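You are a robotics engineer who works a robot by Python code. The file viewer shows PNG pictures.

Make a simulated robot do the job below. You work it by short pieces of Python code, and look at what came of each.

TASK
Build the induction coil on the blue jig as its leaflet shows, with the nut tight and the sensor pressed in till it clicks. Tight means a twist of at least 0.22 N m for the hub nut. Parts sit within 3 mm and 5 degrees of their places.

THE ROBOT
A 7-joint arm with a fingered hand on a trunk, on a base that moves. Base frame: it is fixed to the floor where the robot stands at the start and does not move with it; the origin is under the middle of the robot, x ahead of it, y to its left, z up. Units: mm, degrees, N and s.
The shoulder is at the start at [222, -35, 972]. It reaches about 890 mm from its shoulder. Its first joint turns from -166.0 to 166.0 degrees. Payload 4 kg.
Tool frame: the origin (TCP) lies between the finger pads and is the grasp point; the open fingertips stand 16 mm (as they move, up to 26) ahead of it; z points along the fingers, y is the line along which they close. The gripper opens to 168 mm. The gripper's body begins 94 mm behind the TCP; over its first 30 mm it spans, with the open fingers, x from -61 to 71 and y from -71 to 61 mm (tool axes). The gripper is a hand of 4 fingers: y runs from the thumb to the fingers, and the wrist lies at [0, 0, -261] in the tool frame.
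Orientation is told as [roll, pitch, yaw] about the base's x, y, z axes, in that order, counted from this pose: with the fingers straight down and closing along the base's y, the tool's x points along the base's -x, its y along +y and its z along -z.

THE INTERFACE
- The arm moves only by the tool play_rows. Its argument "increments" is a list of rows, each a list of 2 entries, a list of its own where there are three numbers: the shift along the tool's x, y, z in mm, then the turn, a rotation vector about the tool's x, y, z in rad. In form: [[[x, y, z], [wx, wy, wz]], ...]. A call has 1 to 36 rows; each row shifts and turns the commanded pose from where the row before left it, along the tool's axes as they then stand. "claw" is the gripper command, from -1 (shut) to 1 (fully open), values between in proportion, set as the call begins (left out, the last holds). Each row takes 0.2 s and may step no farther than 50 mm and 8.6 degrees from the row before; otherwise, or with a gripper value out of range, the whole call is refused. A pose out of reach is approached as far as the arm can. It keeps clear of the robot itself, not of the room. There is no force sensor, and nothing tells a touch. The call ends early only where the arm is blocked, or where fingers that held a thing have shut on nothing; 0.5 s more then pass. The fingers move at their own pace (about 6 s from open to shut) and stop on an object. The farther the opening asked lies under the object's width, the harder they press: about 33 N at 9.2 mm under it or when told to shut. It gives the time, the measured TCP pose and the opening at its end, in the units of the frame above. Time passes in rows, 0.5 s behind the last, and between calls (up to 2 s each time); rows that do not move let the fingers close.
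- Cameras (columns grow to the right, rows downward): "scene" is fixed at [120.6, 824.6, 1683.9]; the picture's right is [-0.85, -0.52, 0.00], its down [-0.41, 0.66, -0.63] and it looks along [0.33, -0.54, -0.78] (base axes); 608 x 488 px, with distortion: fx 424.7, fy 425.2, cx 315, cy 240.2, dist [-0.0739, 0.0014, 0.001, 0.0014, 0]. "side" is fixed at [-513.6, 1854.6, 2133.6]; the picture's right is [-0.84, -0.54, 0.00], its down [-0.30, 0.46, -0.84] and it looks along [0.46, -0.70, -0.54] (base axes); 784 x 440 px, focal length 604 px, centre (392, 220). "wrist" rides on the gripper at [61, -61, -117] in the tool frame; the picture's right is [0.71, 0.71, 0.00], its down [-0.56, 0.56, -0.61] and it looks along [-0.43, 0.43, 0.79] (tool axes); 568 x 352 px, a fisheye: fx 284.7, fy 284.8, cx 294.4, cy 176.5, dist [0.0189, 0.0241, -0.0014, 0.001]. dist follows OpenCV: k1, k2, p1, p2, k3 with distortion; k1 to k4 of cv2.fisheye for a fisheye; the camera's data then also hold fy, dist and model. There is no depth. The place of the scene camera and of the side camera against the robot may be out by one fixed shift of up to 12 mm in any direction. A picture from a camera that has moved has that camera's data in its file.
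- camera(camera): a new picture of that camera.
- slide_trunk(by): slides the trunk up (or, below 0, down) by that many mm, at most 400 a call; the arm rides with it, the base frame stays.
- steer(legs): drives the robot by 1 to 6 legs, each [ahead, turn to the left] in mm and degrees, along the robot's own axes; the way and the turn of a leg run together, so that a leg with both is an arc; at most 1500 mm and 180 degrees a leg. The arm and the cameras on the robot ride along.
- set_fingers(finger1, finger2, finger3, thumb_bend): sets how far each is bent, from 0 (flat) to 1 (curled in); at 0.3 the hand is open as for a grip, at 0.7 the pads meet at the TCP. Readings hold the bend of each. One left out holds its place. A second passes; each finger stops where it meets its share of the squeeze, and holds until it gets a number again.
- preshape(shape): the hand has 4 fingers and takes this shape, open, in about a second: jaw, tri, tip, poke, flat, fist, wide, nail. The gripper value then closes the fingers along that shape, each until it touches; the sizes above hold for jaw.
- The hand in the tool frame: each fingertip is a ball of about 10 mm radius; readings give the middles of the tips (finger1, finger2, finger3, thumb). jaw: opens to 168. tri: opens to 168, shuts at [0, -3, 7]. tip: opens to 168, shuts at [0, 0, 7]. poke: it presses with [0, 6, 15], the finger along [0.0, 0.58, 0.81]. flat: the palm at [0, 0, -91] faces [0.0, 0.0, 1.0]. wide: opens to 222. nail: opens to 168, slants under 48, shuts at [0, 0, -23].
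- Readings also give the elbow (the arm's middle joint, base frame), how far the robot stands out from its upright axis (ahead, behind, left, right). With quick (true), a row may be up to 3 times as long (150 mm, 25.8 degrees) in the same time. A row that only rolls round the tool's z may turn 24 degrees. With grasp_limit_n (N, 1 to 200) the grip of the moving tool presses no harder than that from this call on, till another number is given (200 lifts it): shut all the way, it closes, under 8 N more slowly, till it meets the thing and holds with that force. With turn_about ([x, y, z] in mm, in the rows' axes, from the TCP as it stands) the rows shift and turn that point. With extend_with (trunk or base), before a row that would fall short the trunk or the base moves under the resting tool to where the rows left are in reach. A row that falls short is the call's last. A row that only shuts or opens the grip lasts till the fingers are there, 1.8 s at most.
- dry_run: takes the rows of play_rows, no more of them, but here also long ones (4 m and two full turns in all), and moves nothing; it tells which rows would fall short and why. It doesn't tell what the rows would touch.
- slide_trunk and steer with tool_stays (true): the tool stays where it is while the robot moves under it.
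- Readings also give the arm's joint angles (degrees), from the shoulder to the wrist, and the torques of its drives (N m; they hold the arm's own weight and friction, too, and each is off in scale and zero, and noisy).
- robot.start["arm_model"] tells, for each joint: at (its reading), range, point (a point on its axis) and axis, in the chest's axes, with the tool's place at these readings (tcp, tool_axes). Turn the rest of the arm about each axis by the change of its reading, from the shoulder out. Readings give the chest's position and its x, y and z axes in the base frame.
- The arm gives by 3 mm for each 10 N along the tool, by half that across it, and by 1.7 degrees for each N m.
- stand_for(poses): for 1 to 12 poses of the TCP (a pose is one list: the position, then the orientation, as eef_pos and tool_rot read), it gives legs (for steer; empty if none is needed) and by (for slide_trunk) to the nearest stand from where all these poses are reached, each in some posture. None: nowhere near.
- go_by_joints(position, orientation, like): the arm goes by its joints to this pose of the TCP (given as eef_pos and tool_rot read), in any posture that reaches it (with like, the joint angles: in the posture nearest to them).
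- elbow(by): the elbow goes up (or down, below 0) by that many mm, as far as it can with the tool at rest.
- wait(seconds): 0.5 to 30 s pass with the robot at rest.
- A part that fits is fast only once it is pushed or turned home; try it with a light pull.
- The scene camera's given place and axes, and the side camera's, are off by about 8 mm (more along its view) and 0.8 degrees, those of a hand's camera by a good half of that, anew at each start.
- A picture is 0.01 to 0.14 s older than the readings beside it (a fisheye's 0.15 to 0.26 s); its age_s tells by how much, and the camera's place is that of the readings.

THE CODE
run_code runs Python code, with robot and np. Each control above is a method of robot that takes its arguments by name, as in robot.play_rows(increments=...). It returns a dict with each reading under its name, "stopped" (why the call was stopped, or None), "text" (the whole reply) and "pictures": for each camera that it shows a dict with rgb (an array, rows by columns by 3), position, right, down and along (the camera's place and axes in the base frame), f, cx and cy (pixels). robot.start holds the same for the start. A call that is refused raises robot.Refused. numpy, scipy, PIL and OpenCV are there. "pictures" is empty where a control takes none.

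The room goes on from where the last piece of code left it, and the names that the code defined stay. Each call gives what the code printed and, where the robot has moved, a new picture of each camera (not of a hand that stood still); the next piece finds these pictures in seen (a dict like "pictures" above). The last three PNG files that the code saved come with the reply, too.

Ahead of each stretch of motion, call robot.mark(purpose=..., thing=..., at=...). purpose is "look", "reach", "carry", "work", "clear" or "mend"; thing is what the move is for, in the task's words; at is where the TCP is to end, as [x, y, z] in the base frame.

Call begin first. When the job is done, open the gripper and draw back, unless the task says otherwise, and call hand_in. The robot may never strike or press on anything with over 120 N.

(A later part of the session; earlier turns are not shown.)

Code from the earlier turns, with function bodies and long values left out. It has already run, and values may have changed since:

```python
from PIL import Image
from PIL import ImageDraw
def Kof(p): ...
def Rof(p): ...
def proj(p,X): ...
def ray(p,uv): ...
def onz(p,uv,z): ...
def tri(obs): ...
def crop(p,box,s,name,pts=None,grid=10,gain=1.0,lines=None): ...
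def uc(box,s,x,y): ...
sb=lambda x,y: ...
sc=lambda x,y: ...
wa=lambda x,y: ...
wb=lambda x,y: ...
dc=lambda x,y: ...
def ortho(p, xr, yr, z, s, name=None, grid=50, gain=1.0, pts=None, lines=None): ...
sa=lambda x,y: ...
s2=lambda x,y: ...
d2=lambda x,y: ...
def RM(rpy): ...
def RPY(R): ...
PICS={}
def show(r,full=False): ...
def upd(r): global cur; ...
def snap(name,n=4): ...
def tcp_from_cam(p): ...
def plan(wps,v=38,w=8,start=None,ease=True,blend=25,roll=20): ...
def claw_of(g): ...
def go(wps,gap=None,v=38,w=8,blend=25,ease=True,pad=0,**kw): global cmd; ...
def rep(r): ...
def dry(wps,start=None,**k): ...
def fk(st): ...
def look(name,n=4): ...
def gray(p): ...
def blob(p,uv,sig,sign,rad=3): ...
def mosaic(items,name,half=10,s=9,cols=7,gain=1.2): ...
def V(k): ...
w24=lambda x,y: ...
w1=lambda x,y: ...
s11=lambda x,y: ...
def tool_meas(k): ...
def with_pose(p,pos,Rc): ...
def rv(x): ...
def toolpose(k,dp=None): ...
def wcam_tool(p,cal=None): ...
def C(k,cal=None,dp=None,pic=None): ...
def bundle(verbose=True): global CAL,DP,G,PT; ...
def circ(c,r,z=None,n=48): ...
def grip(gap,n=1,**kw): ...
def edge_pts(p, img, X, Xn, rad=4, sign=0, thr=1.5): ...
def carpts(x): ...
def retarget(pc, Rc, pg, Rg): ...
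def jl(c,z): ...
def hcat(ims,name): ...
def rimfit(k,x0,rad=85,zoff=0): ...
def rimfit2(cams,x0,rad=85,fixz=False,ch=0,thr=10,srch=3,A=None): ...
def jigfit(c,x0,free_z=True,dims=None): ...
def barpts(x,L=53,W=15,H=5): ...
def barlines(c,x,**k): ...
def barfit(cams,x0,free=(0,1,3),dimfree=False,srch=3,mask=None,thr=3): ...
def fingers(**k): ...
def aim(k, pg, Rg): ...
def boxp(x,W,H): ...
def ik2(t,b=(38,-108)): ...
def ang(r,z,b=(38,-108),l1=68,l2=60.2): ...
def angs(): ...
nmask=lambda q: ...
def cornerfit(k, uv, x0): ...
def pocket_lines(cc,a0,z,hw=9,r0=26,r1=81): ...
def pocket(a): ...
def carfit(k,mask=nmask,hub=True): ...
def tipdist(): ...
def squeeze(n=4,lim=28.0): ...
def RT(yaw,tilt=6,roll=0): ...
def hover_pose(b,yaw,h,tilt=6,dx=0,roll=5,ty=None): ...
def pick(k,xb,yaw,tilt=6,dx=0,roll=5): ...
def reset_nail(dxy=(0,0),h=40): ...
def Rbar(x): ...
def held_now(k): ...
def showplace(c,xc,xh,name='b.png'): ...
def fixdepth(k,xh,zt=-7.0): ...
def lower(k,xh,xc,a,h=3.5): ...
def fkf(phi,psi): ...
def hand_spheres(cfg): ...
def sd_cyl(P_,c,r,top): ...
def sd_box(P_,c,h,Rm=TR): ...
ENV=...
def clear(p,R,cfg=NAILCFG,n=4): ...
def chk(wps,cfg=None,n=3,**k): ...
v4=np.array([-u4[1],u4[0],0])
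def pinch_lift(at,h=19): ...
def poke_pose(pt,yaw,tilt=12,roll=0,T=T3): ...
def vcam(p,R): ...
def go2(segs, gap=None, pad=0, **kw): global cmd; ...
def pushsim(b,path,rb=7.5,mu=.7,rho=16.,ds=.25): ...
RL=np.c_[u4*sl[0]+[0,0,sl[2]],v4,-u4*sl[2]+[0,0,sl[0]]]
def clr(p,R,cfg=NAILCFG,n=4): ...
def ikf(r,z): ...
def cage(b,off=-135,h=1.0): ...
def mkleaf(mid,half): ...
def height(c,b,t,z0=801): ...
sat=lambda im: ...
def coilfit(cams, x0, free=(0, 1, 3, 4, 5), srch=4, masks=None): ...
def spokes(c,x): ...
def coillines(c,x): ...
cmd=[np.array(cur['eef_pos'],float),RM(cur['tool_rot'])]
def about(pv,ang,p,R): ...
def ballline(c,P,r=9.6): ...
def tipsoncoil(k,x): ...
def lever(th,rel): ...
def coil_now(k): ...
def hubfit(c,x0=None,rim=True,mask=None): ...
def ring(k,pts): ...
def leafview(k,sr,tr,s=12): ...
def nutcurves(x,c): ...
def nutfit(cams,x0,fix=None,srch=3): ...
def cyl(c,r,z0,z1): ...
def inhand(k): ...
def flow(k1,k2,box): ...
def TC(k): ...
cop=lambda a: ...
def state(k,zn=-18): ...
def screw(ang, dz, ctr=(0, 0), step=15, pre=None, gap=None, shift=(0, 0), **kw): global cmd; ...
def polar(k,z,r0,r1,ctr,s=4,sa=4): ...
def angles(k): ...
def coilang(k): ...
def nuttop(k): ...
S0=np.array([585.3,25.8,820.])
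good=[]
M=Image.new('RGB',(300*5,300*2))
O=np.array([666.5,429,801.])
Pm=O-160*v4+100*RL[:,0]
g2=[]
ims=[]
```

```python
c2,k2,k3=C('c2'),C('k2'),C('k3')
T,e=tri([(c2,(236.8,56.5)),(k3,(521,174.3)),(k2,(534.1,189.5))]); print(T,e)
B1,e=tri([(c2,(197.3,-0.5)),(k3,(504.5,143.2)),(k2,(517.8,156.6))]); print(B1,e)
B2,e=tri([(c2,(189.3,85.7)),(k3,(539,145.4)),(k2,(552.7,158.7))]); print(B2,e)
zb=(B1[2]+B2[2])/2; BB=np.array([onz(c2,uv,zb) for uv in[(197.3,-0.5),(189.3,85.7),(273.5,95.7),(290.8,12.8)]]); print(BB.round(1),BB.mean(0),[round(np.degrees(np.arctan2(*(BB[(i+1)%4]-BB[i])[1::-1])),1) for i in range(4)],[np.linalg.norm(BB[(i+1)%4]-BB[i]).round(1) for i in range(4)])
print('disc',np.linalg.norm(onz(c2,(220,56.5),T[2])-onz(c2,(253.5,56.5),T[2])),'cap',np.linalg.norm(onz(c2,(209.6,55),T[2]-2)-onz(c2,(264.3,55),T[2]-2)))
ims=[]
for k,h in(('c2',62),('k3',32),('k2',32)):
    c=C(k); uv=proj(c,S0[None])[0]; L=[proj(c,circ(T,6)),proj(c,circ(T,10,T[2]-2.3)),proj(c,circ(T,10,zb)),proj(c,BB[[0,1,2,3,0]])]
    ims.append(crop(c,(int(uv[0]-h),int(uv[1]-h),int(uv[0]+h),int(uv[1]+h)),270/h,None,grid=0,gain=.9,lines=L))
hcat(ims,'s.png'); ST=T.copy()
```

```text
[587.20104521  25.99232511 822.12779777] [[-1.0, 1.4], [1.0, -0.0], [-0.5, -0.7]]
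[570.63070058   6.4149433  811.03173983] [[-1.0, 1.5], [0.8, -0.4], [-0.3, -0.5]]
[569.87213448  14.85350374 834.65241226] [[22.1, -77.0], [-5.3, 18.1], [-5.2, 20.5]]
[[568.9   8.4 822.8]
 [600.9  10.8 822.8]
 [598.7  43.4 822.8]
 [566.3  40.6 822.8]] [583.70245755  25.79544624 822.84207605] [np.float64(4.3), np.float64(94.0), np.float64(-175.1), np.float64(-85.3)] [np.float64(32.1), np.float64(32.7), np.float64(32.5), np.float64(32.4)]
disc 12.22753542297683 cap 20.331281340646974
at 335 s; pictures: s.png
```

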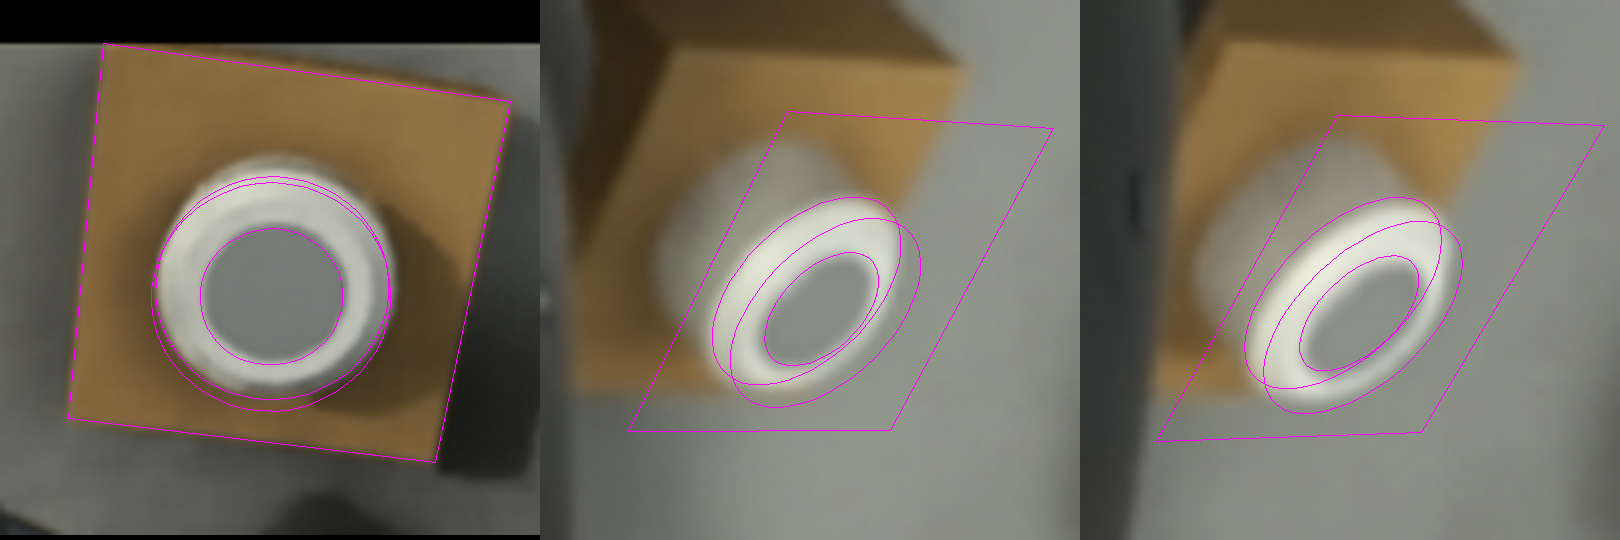

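```python
ENV['nut']=cyl([536.5,357.3],24,833,842.5)
wps=[([536.5,357.3,888],None),([584,60,885],[0,0,184.3]),([586.3,26,868],[0,0,184.3]),([586.3,26,846],None)]
chk(wps[0:],[ikf(36,6.5)]*4,n=8); dry(wps)
robot.mark(purpose='clear',thing='hub nut',at=[536.5,357.3,866])
go2([([(cmd[0].copy(),None)],dict()),([([536.5,357.3,866],None)],dict(v=8,ease=False))],gap=56)
robot.mark(purpose='reach',thing='sensor',at=[586.3,26,829])
go(wps,gap=36,pad=1)
look('s1'); c=C('s1'); crop(c,(220,80,370,210),8,'w.png',grid=10,gain=1)
```

```text
12 [(15.9, 'nut', 'f1tip', 0), (18.3, 'sensor', 'f2tip', 11), (20.5, 'sblock', 'f3tip', 11), (21.9, 'coil', 'f1tip', 0), (22.2, 'hub', 'f1tip', 0), (29.5, 'stator', 'f4tip', 7), (39.6, 'earN', 'f3tip', 6), (42.4, 'bjig', 'f1tip', 0)]
12 every row is in reach
fingertips at the last pose, as now bent (base frame): [[616.0, 28.0, 840.0], [589.0, -4.0, 840.0], [557.0, 24.0, 840.0], [585.0, 55.0, 840.0]]
t 336.5 cmd [536.5 357.3 866. ] [  0.   0. 176.] | eef [537.1 357.3 866.4] [  0.   -0.2 176. ] | 
   gap 57.4 bend [0.57 0.57 0.57 0.56] tips [[37.9, -0.2, 7.7], [0.4, 37.2, 5.6], [-37.0, 0.1, 6.5], [-0.3, -37.1, 6.4]] 
   q [-77.6, 75.4, 11.4, 122.7, 0.0, 46.0, 112.0] tau [-0.39, -0.32, -12.29, -8.0, -0.08, 0.0, -0.05] chest z 1049.9 STOP None
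t 339.2 cmd [586.3  26.  846. ] [   0.     0.  -175.7] | eef [586.1  25.9 845.5] [   0.1    0.  -175.5] | 
   gap 36.4 bend [0.61 0.61 0.62 0.61] tips [[27.8, -0.8, 7.2], [-0.1, 28.5, 6.7], [-26.6, 0.1, 6.5], [-0.6, -27.9, 6.5]] 
   q [-47.9, 102.6, 18.9, 117.1, 0.1, 44.0, 46.5] tau [-0.41, 0.7, -14.48, -7.21, -0.01, -0.17, -0.07] chest z 1051.7 STOP None
   s1 cam [587.1  25.9 845.4] [  -0.03    0.01 -175.51] fk [586.8  25.8 846.5] [   0.06   -0.05 -175.38]
at 339 s; pictures: scene, wrist, side, w.png
```

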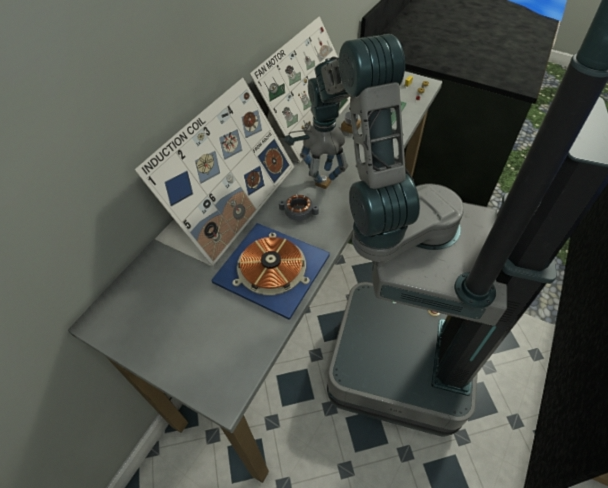

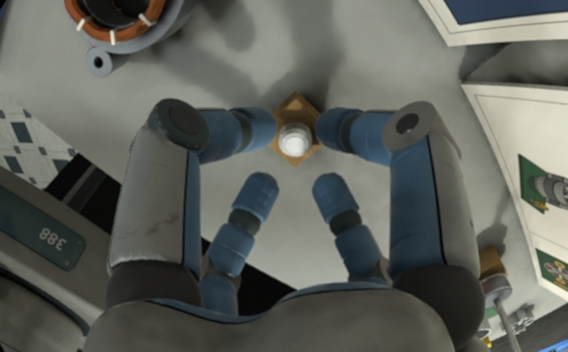

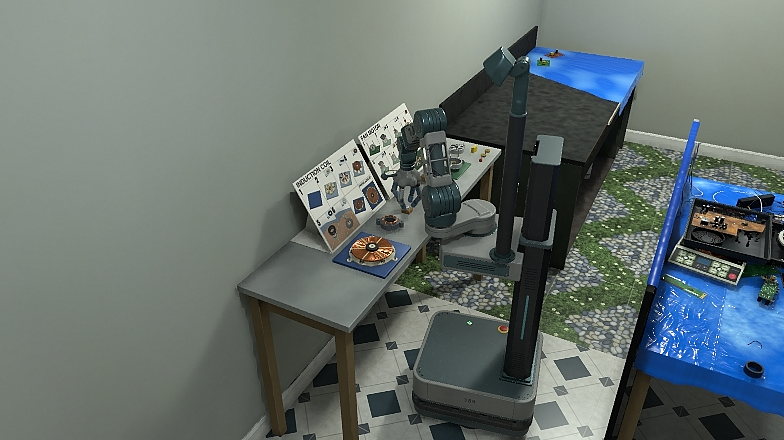

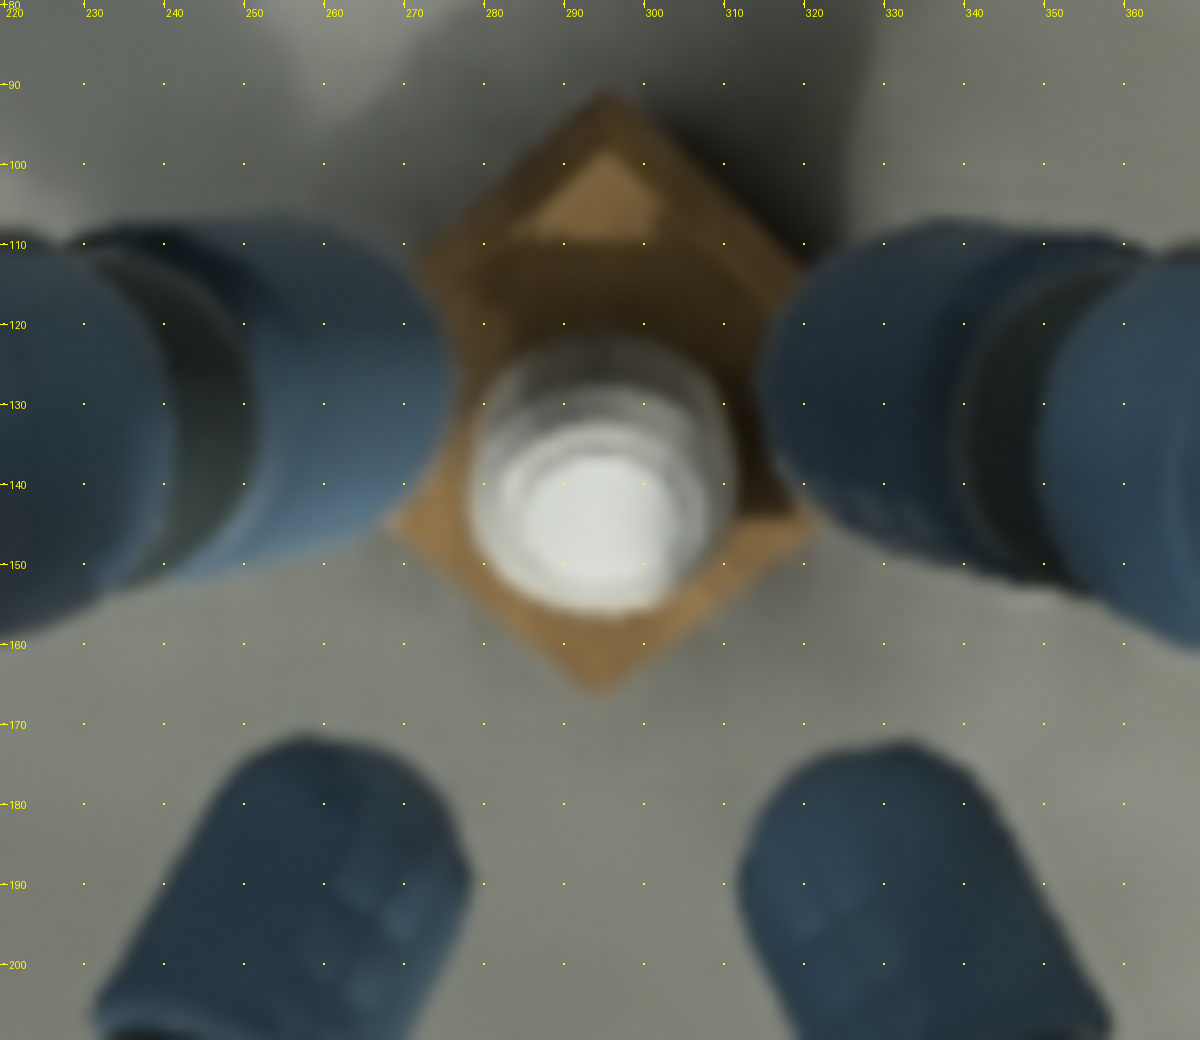

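```python
c=C('s1'); print(toolpose('s1')[0],c['position'])
T,e=tri([(c2,(236.8,56.5)),(k3,(521,174.3)),(k2,(534.1,189.5)),(c,(294.5,144.6))]); print(T,e)
T2,e=tri([(c2,(236.8,56.5)),(c,(294.5,144.6))]); print(T2,e)
print(tri([(c2,(273.5,95.7)),(c,(295.3,97.6))]),tri([(c2,(197.3,-0.5)),(c,(294.3,167.3))]))
b0=onz(c,(295.4,90.2),801); print(b0)
for z in(810,811,812,813): print(z,onz(c,(295.3,97.6),z),onz(c,(294.3,167.3),z),onz(c,(294.5,144.6),z+11.1),onz(TC('s1'),(294.5,144.6),z+11.1-845.9))
```

```text
[586.66976097  25.82142866 845.95776428] [644.26459154  92.8107551  965.26551497]
[586.89701273  25.85799691 822.42966358] [[-1.2, 0.8], [1.3, -0.1], [-0.1, -0.8], [0.9, -0.4]]
[586.44000045  26.17431504 822.79037414] [[-0.1, 0.0], [-0.1, -0.0]]
(array([602.88049311,  45.36094236, 811.94190885]), [[-0.4, 0.2], [-0.3, -0.1]]) (array([569.94775376,   6.71866535, 810.70324823]), [[0.3, -0.1], [0.2, 0.1]])
[603.2447171   45.53997564 801.        ]
810 [602.46430801  44.61220574 810.        ] [569.54910512   6.43578392 810.        ] [585.77566869  25.34927844 821.1       ] [  0.89726977   0.35700576 -24.8       ]
811 [602.73352608  44.92263237 811.        ] [570.0303162    6.99208885 811.        ] [586.18137544  25.81722306 822.1       ] [  0.45623248  -0.07649534 -23.8       ]
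812 [603.00274416  45.23305899 812.        ] [570.51152728   7.54839378 812.        ] [586.5870822   26.28516768 823.1       ] [  0.01519519  -0.50999644 -22.8       ]
813 [603.27196224  45.54348561 813.        ] [570.99273837   8.10469871 813.        ] [586.99278895  26.7531123  824.1       ] [ -0.4258421   -0.94349755 -21.8       ]
at 339 s; pictures: none, as the robot has not moved
```

```python
go([([586.4,26.6,828.6],None)],v=8)
grip(0,1)
look('s2'); c=C('s2'); crop(c,(230,90,360,220),8,'w.png',grid=10,gain=1)
```

```text
t 340.3 cmd [586.4  26.6 828.6] [   0.     0.  -175.7] | eef [586.1  27.3 828.7] [   0.1    0.  -175.5] | 
   gap 36.4 bend [0.61 0.61 0.62 0.61] tips [[27.8, -0.8, 7.2], [-0.1, 28.5, 6.7], [-26.6, 0.1, 6.5], [-0.6, -27.9, 6.5]] 
   q [-47.9, 102.5, 21.1, 118.1, 0.1, 40.7, 46.7] tau [-0.01, 0.24, -13.96, -7.14, -0.17, -0.16, -0.08] chest z 1051.7 STOP None
t 341.8 cmd [586.4  26.6 828.6] [   0.     0.  -175.7] | eef [586.2  25.9 831. ] [   0.3    0.1 -175.6] | 
   gap 14.2 bend [0.66 0.66 0.66 0.67] tips [[16.7, 0.7, 7.4], [0.5, 17.3, 8.3], [-17.5, 0.3, 6.8], [0.5, -16.6, 7.1]] 
   q [-47.9, 102.5, 20.9, 118.0, 0.2, 40.8, 46.7] tau [-0.79, -0.15, -13.1, -5.71, -0.25, 0.24, -0.08] chest z 1051.7 STOP None
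   s2 cam [586.7  26.1 830.9] [   0.28    0.04 -175.48] fk [586.8  25.7 831.1] [   0.31    0.13 -175.55]
at 342 s; pictures: scene, wrist, side, w.png
```

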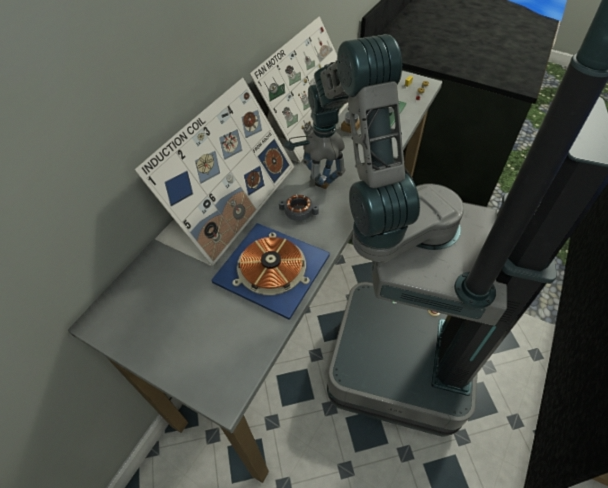

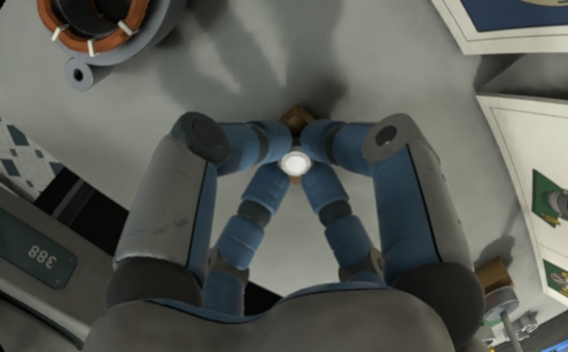

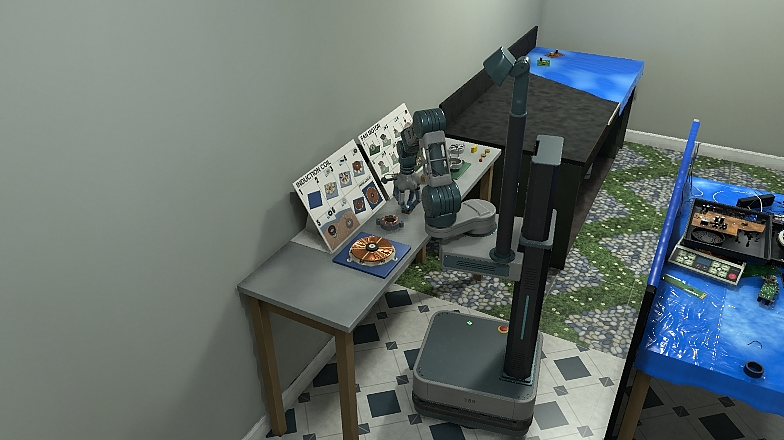

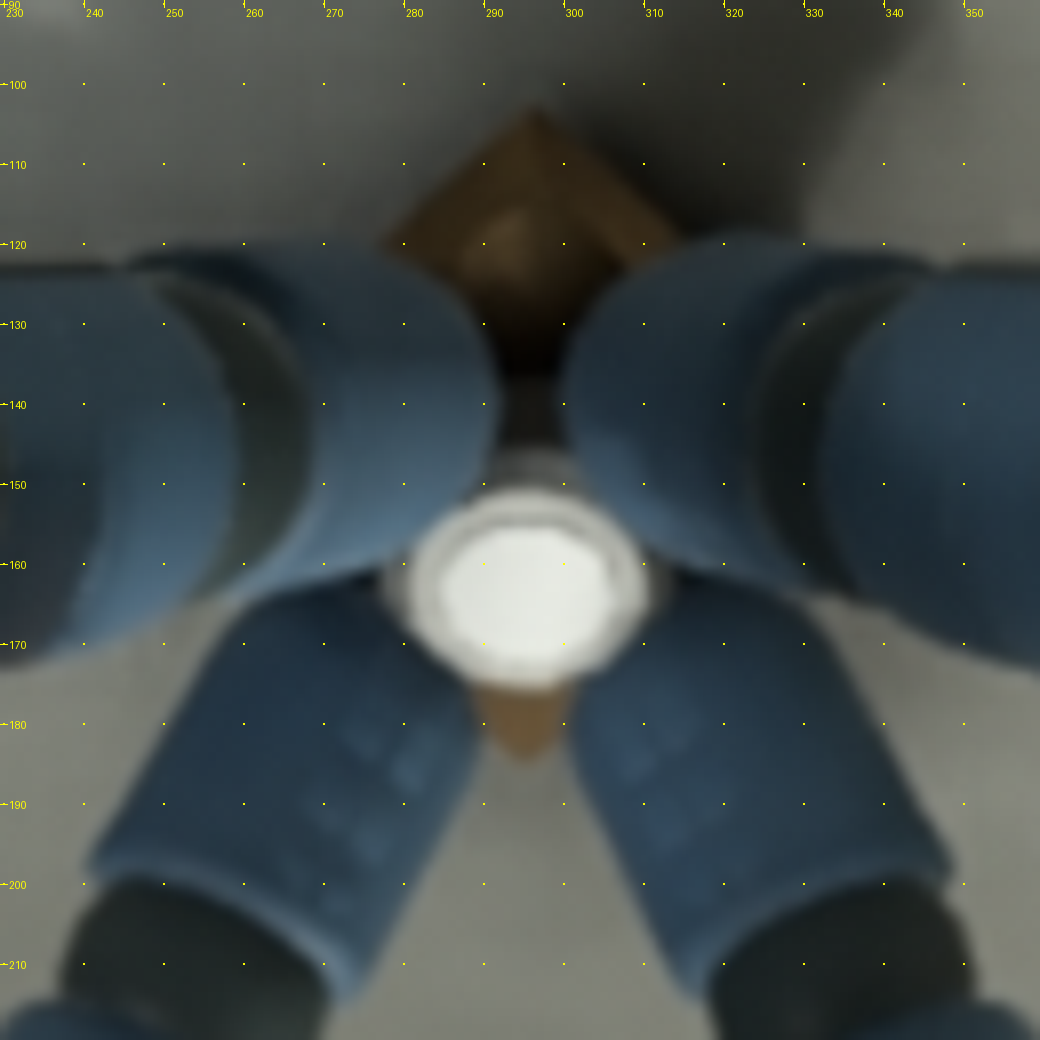

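```python
robot.mark(purpose='carry',thing='sensor',at=[536.5,357.3,862])
go([([586.3,26.3,837.5],None)],v=4)
look('s3'); hcat([crop(V(k),(240,90,350,210),6,None,grid=10,gain=1.2) for k in('s2','s3')],'w.png')
def capfit(k,z=-8):
    c=TC(k); a=rimfit2([c],[0,0,z],6.0,fixz=True,ch=1,thr=2,A=np.arange(0,360,8.),srch=2); print('  ',k,'disc',a); return a[0]
capfit('s2'); capfit('s3'); print(flow('s2','s3',(280,148,311,176)))
```

```text
t 343.0 cmd [586.3  26.3 837.5] [   0.     0.  -175.7] | eef [586.9  26.5 838.7] [   0.2    0.1 -175.5] | 
   gap 14.3 bend [0.67 0.66 0.67 0.67] tips [[15.8, 0.3, 6.3], [0.1, 16.4, 7.1], [-17.3, 0.4, 5.3], [0.3, -13.6, 6.3]] 
   q [-47.9, 102.5, 19.5, 118.0, 0.1, 42.3, 46.7] tau [0.32, -0.29, -13.37, -7.18, -0.28, 0.19, -0.14] chest z 1051.8 STOP None
   s3 cam [585.8  26.7 839.2] [   0.19    0.16 -175.52] fk [586.2  27.  839.4] [   0.18    0.09 -175.47]
   s2 disc (array([ 0.43,  0.06, -8.  ]), np.int64(26), np.float64(0.38))
   s3 disc (array([ 0.59,  0.59, -8.  ]), np.int64(25), np.float64(0.35))
(array([0.43, 0.45]), 0.973)
at 343 s; pictures: scene, wrist, side, w.png
```

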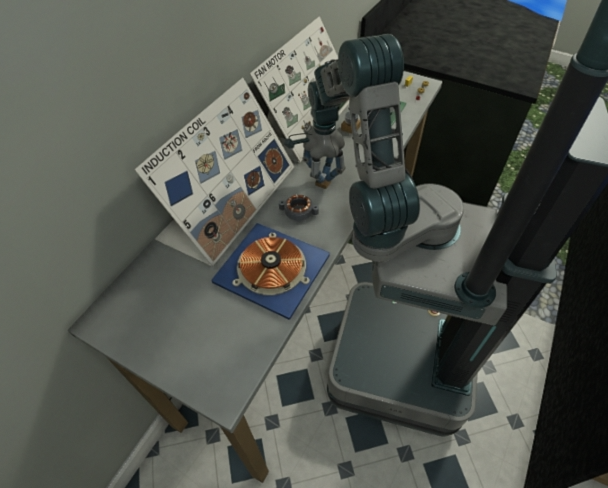

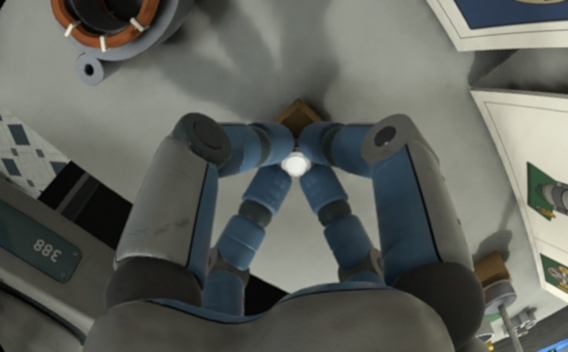

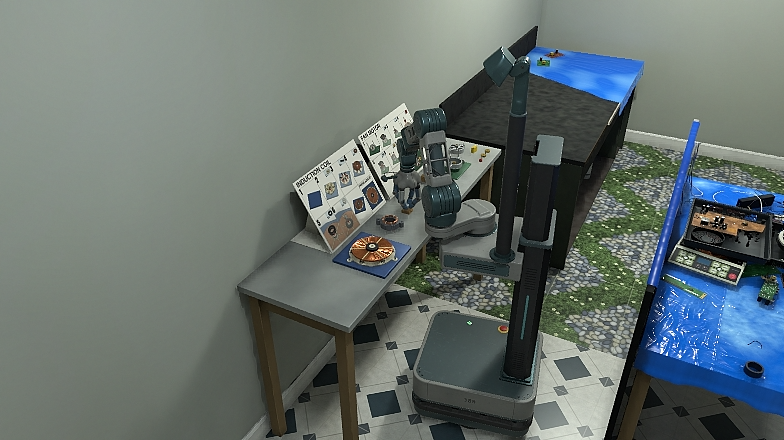

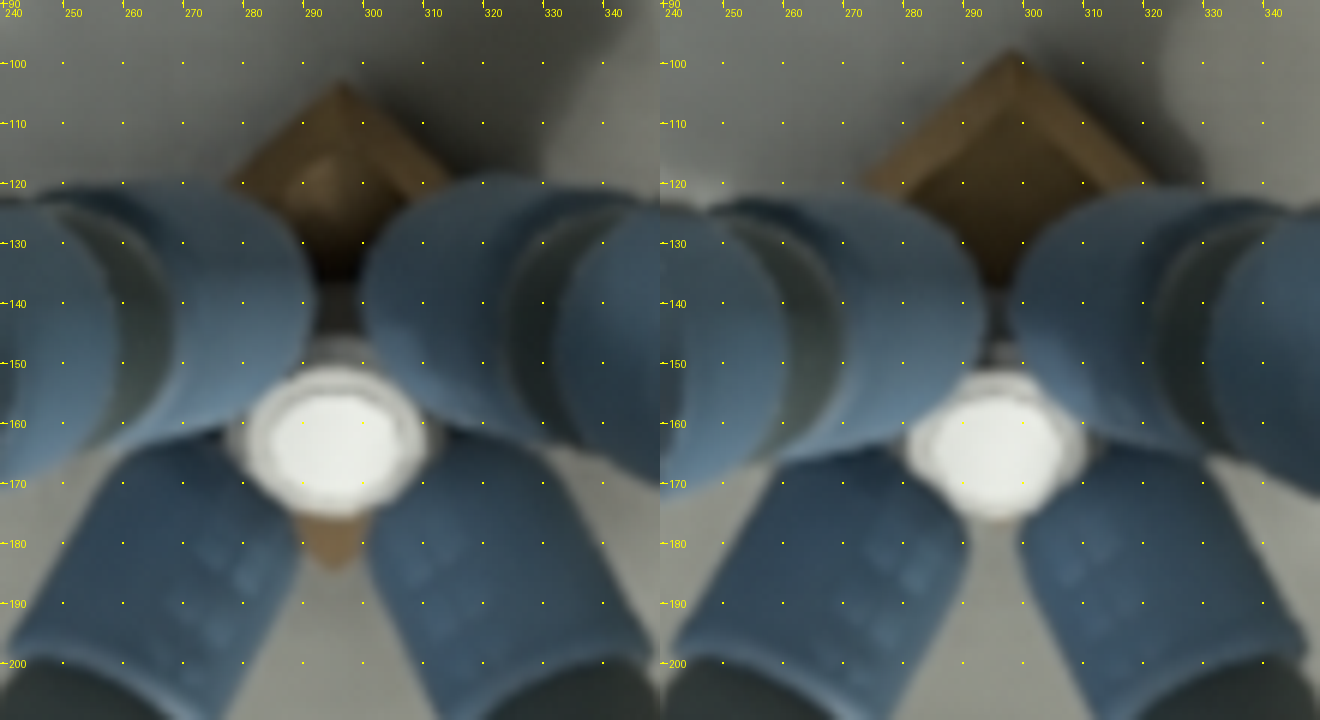

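```python
wps=[([586.3,26.3,852],None),([586.3,26.3,900],None),([536.5,357.4,912],None),([536.5,357.4,906],None)]
go2([(wps[:1],dict(v=10,ease=False)),(wps[1:],dict(v=38))],pad=1)
look('s4'); capfit('s4'); print(flow('s3','s4',(280,148,311,176)))
def hubtc(k,bore=True):
    c=TC(k); p,R=toolpose(k); Rr=RM([0,0,0])@R.T; x0=Rr@(np.array([536.0,356.9,833.5])-p)
    f=rimfit2([c],x0,75.5,ch=cop,thr=12); print('  ',k,p.round(2),RPY(R).round(2),'pred',x0.round(2),'coil',f)
    if bore: print('    bore',rimfit2([c],np.r_[f[0][:2],x0[2]+9.7],4.5,fixz=True,ch=1,thr=2,A=np.arange(0,360,10.)))
hubtc('s4'); hubtc('m21')
crop(V('s4'),(230,70,360,200),8,'w.png',grid=10,gain=1.4)
```

```text
t 346.5 cmd [536.5 357.4 906. ] [   0.     0.  -175.7] | eef [536.3 357.6 907.5] [   0.2    0.  -175.5] | 
   gap 14.3 bend [0.67 0.66 0.67 0.67] tips [[15.8, 0.3, 6.3], [0.1, 16.4, 7.1], [-17.3, 0.4, 5.3], [0.3, -13.6, 6.3]] 
   q [-78.5, 76.0, 6.7, 119.0, 0.3, 54.3, 103.6] tau [0.59, 0.29, -12.04, -7.96, -0.07, -0.21, -0.14] chest z 1050.9 STOP None
   s4 cam [537.  357.3 908.3] [   0.17    0.14 -175.48] fk [536.7 357.7 908.5] [   0.17    0.03 -175.45]
   s4 disc (array([ 0.82, -0.18, -8.  ]), np.int64(25), np.float64(0.56))
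(array([-1.15, -0.21]), 0.959)
   s4 [536.65 357.56 908.21] [   0.18    0.06 -175.48] pred [  0.78   0.37 -74.72] coil (array([  1.02,   2.  , -75.86]), np.int64(104), np.float64(0.29))
    bore (array([  1.36,   1.38, -65.02]), np.int64(36), np.float64(0.21))
   m21 [537.07 357.94 851.88] [  0.08  -0.11 176.99] pred [  0.98   1.06 -18.39] coil (array([  0.17,   2.19, -19.8 ]), np.int64(115), np.float64(0.45))
    bore (array([ 1.29,  1.09, -8.69]), np.int64(36), np.float64(0.12))
at 346 s; pictures: scene, wrist, side, w.png
```

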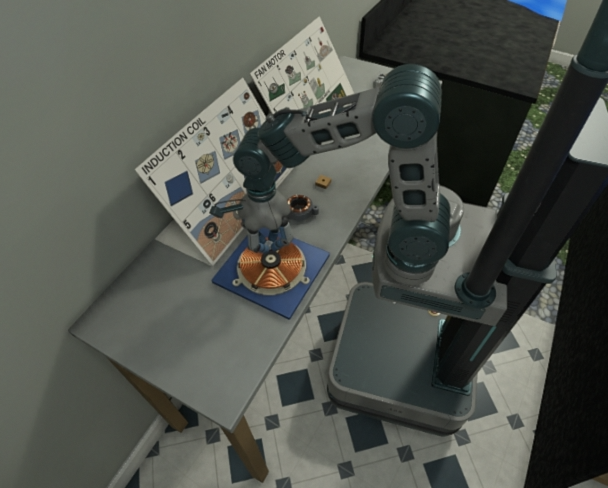

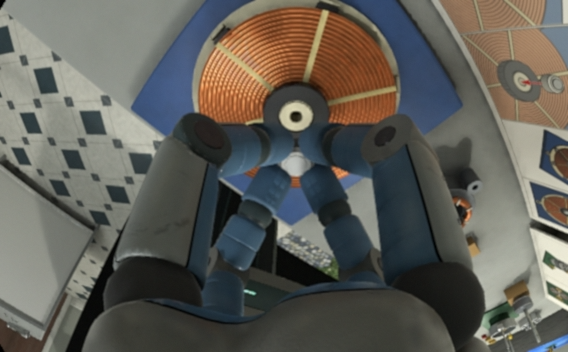

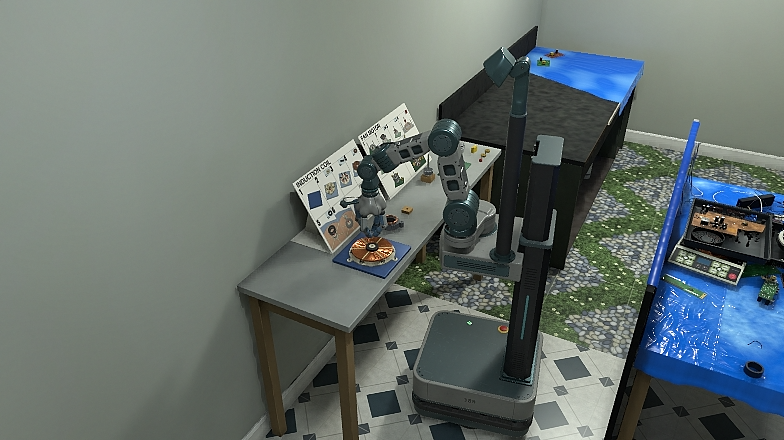

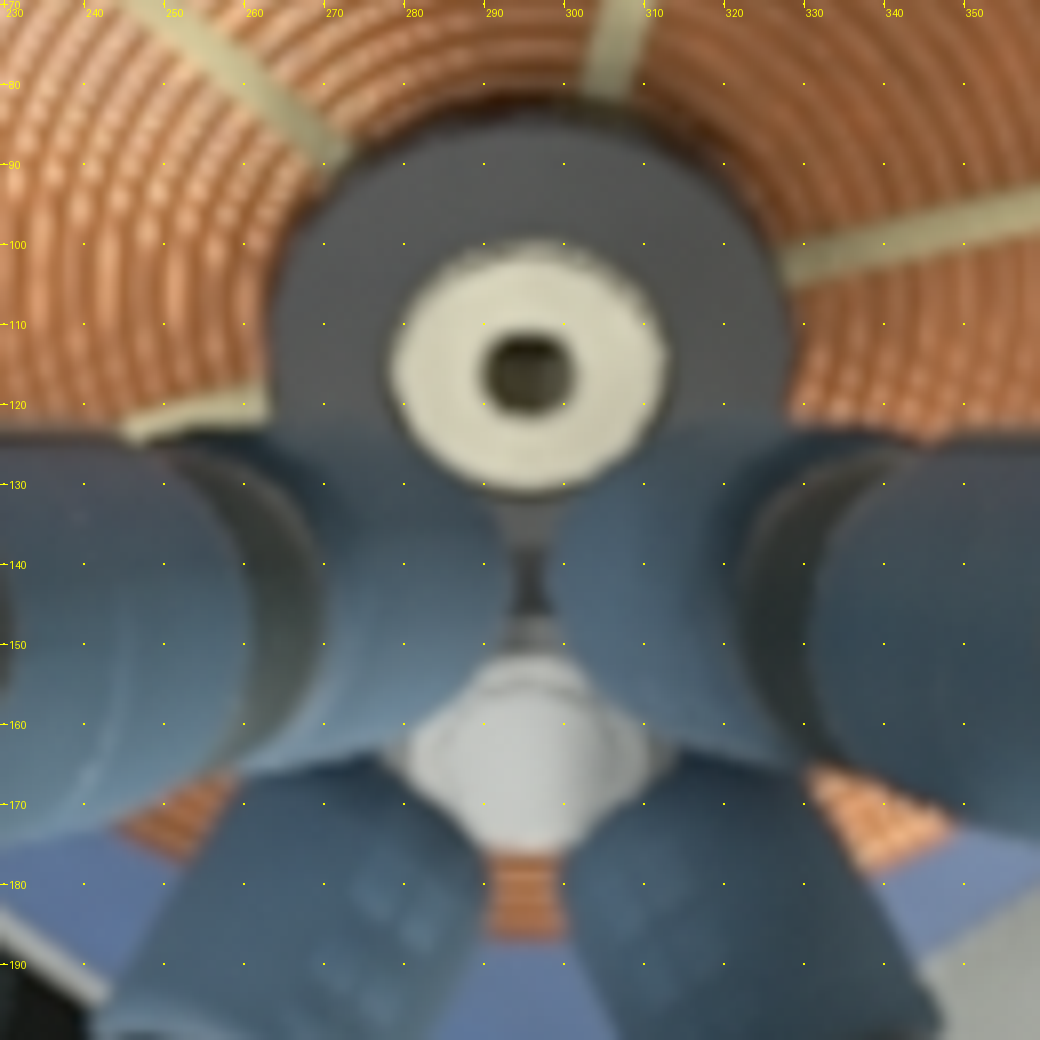

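```python
go([([536.0,356.8,874.5],None)],v=12,pad=1)
look('s5'); hubtc('s5',False); capfit('s5')
crop(V('s5'),(230,70,360,200),8,'w.png',grid=10,gain=1.4)
s_=C('S',pic='s5'); d_=C('D',pic='s5'); P0=np.array([536,357,850.]); ims=[]
for c in(s_,d_):
    uv=proj(c,P0[None])[0]; ims.append(crop(c,(int(uv[0]-20),int(uv[1]-20),int(uv[0]+20),int(uv[1]+20)),14,None,grid=0,gain=1.3))
hcat(ims,'s.png')
```

```text
t 347.9 cmd [536.  356.8 874.5] [   0.     0.  -175.7] | eef [536.8 357.  876.9] [   0.2    0.1 -175.5] | 
   gap 14.6 bend [0.67 0.66 0.67 0.67] tips [[15.8, 0.3, 6.3], [0.1, 16.4, 7.1], [-17.3, 0.4, 5.3], [0.3, -13.6, 6.3]] 
   q [-78.2, 76.0, 10.3, 121.8, 0.3, 47.9, 103.4] tau [-0.19, 0.32, -12.42, -7.78, -0.1, -0.13, -0.09] chest z 1050.9 STOP None
   s5 cam [538.1 356.  876.5] [   0.15    0.07 -175.47] fk [537.  355.7 876.5] [   0.2     0.05 -175.53]
   s5 [537.2 356.1 876.6] [   0.18    0.07 -175.5 ] pred [  1.19  -1.03 -43.1 ] coil (array([  1.12,   0.85, -44.04]), np.int64(124), np.float64(0.5))
   s5 disc (array([ 0.42,  0.92, -8.  ]), np.int64(23), np.float64(0.31))
at 348 s; pictures: scene, wrist, side, w.png, s.png
```

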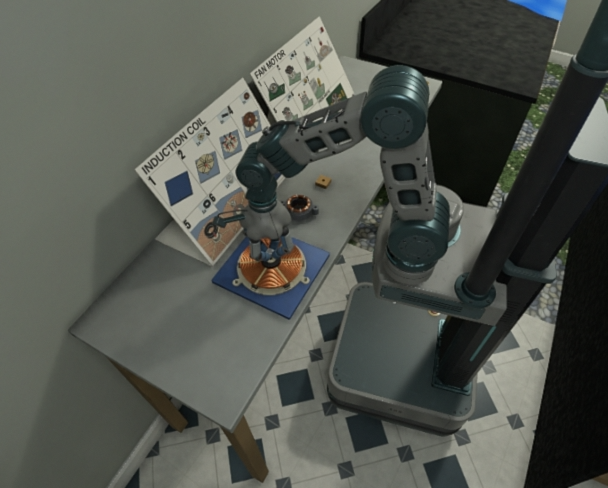

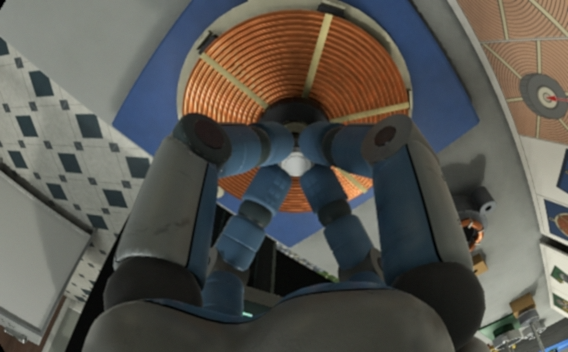

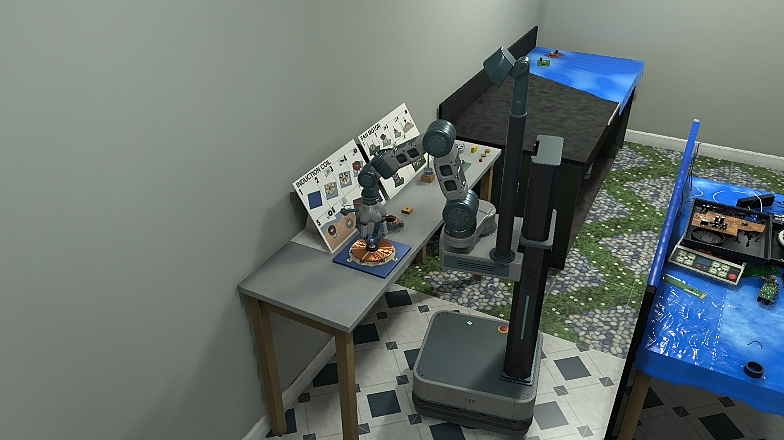

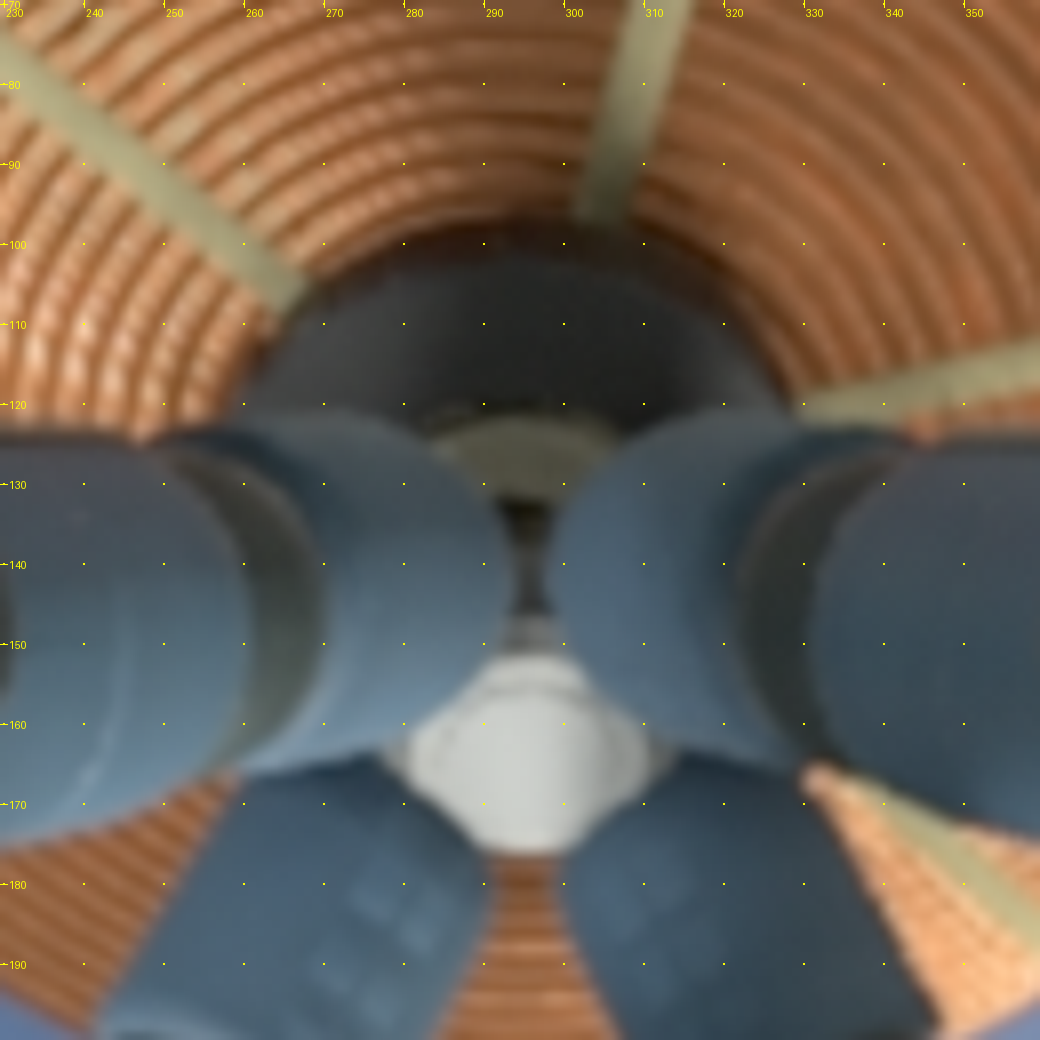

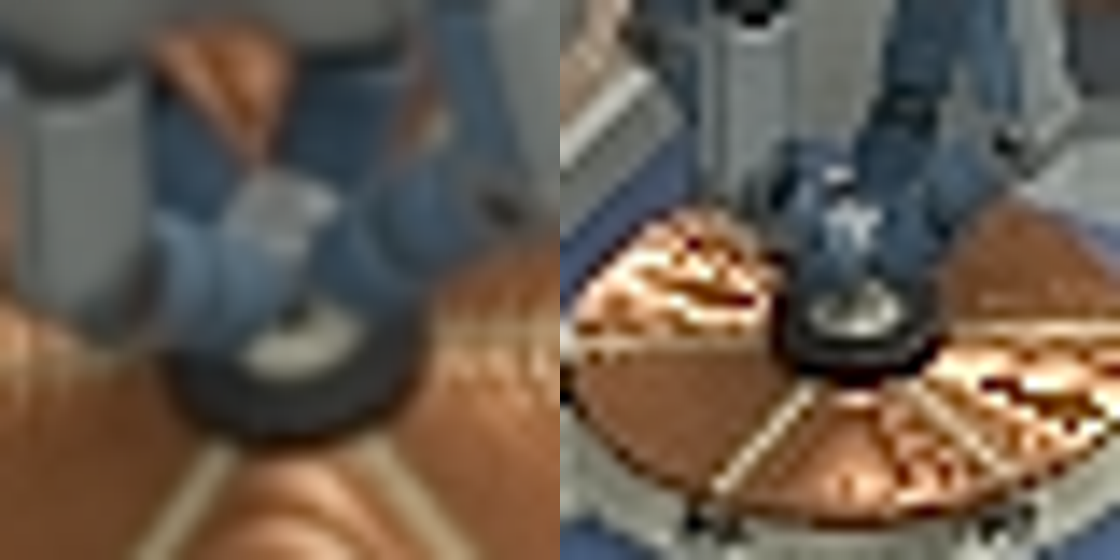

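```python
e=onz(TC('s5'),(294.5,131.7),-33.4); print(e+[3.18,3.18,0])
go([([535.1,357.1,872.5],None),([535.1,357.1,863],None)],v=3)
look('s6'); hubtc('s6',False); capfit('s6')
hcat([crop(V(k),(240,90,350,210),6,None,grid=10,gain=1.4) for k in('s5','s6')],'w.png')
```

```text
[  1.33688911   0.64477473 -33.4       ]
t 349.4 cmd [535.1 357.1 863. ] [   0.     0.  -175.7] | eef [535.9 357.9 863. ] [   0.2    0.1 -175.5] | 
   gap 14.6 bend [0.67 0.66 0.67 0.67] tips [[15.8, 0.3, 6.3], [0.1, 16.4, 7.1], [-17.1, -0.5, 5.2], [0.3, -13.6, 6.3]] 
   q [-78.2, 75.8, 11.9, 122.7, 0.3, 45.4, 103.6] tau [0.07, 0.38, -12.66, -7.45, -0.07, -0.09, -0.1] chest z 1050.9 STOP None
   s6 cam [537.1 357.  864.3] [   0.15    0.13 -175.54] fk [536.2 356.6 864. ] [   0.21    0.05 -175.52]
   s6 [536.36 357.01 863.81] [   0.19    0.09 -175.52] pred [  0.41  -0.02 -30.31] coil (array([  0.38,   1.52, -31.19]), np.int64(118), np.float64(0.44))
   s6 disc (array([ 0.65,  0.62, -8.  ]), np.int64(28), np.float64(0.35))
at 349 s; pictures: scene, wrist, side, w.png
```

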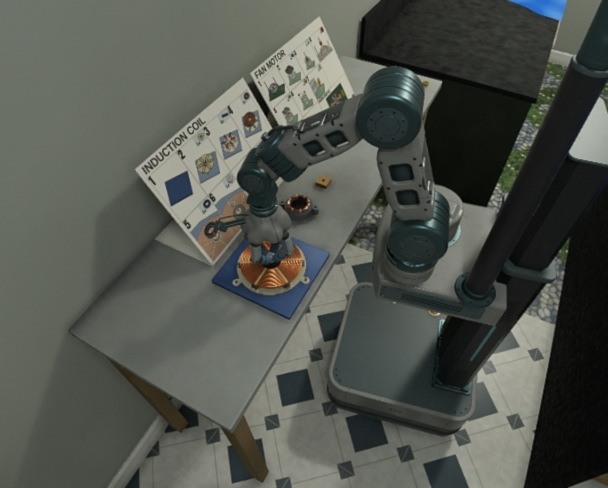

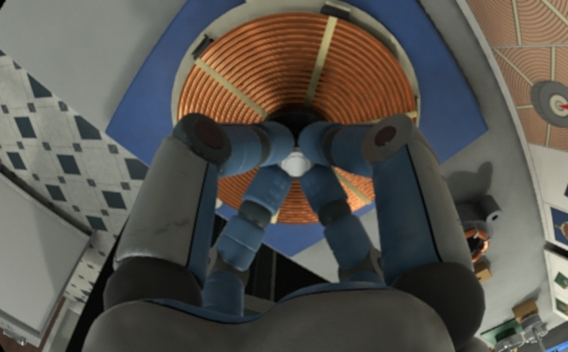

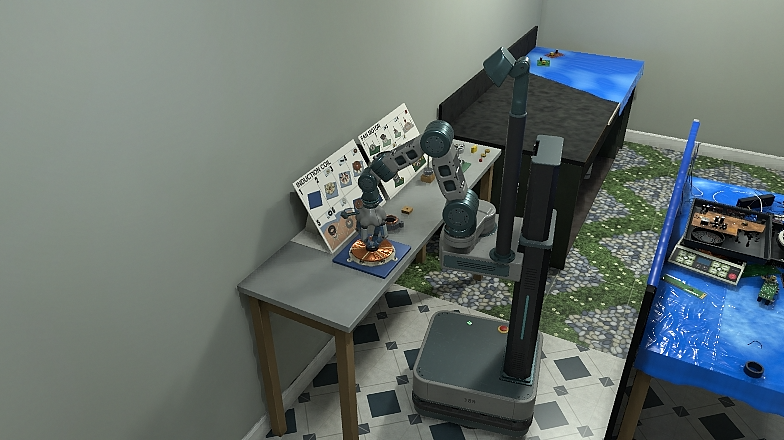

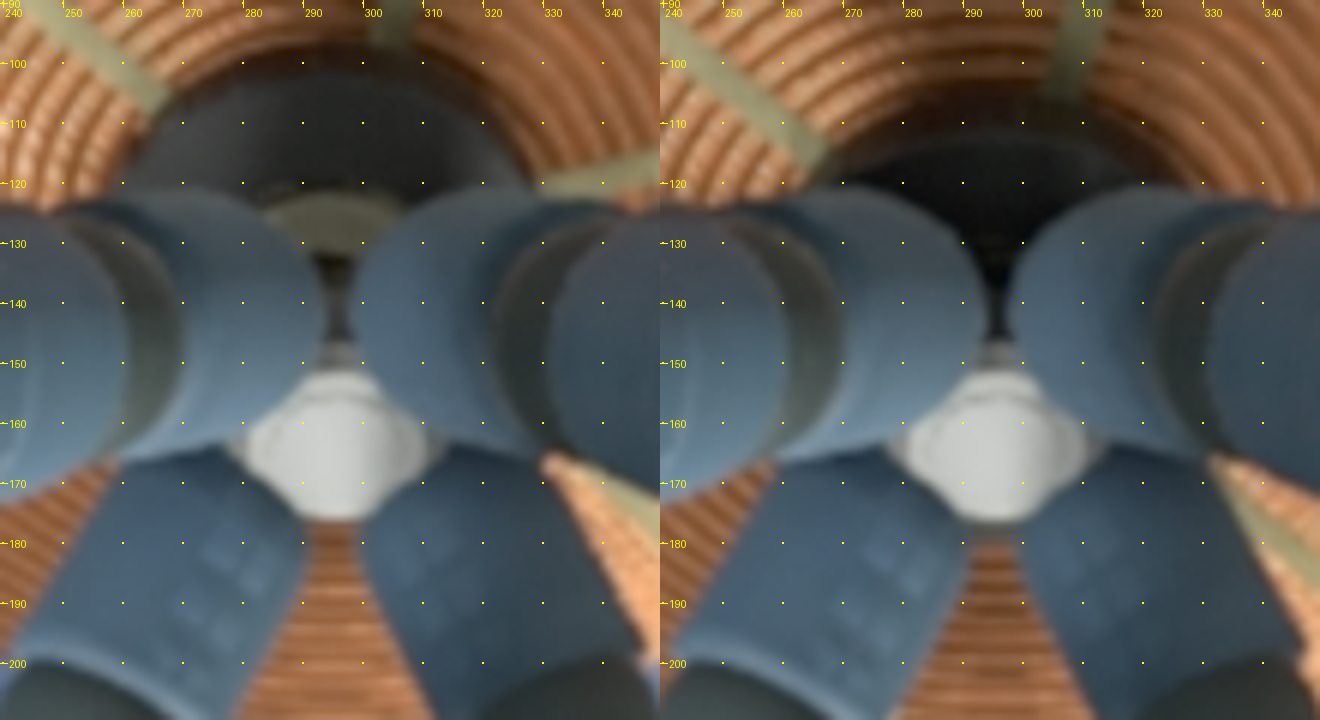

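```python
robot.mark(purpose='work',thing='sensor',at=[536,357.1,861])
go([([535.3,357.1,850],None)],v=2.5)
look('s7'); hubtc('s7',False); capfit('s7')
hcat([crop(V(k),(240,90,350,210),6,None,grid=10,gain=1.4) for k in('s6','s7')],'w.png')
```

```text
t 351.1 cmd [535.3 357.1 850. ] [   0.     0.  -175.7] | eef [536.6 356.1 860.7] [   0.4    0.5 -175.6] | 
   gap 15.8 bend [0.67 0.67 0.67 0.66] tips [[15.8, 0.3, 6.3], [0.3, 17.5, 5.1], [-17.1, -0.5, 5.2], [0.3, -13.6, 6.3]] 
   q [-78.3, 75.6, 12.4, 122.9, 0.7, 44.5, 103.8] tau [0.78, 1.43, -0.11, 0.76, 0.06, -0.84, -0.17] chest z 1051.1 STOP None
   s7 cam [536.1 356.3 861.3] [   0.36    0.44 -175.61] fk [537.2 356.5 861.3] [   0.4     0.4  -175.69]
   s7 [536.75 356.35 861.16] [   0.39    0.44 -175.63] pred [  0.92  -0.79 -27.65] coil (array([  0.25,   1.08, -29.07]), np.int64(126), np.float64(0.44))
   s7 disc (array([ 0.93,  0.52, -8.  ]), np.int64(25), np.float64(0.37))
at 351 s; pictures: scene, wrist, side, w.png
```

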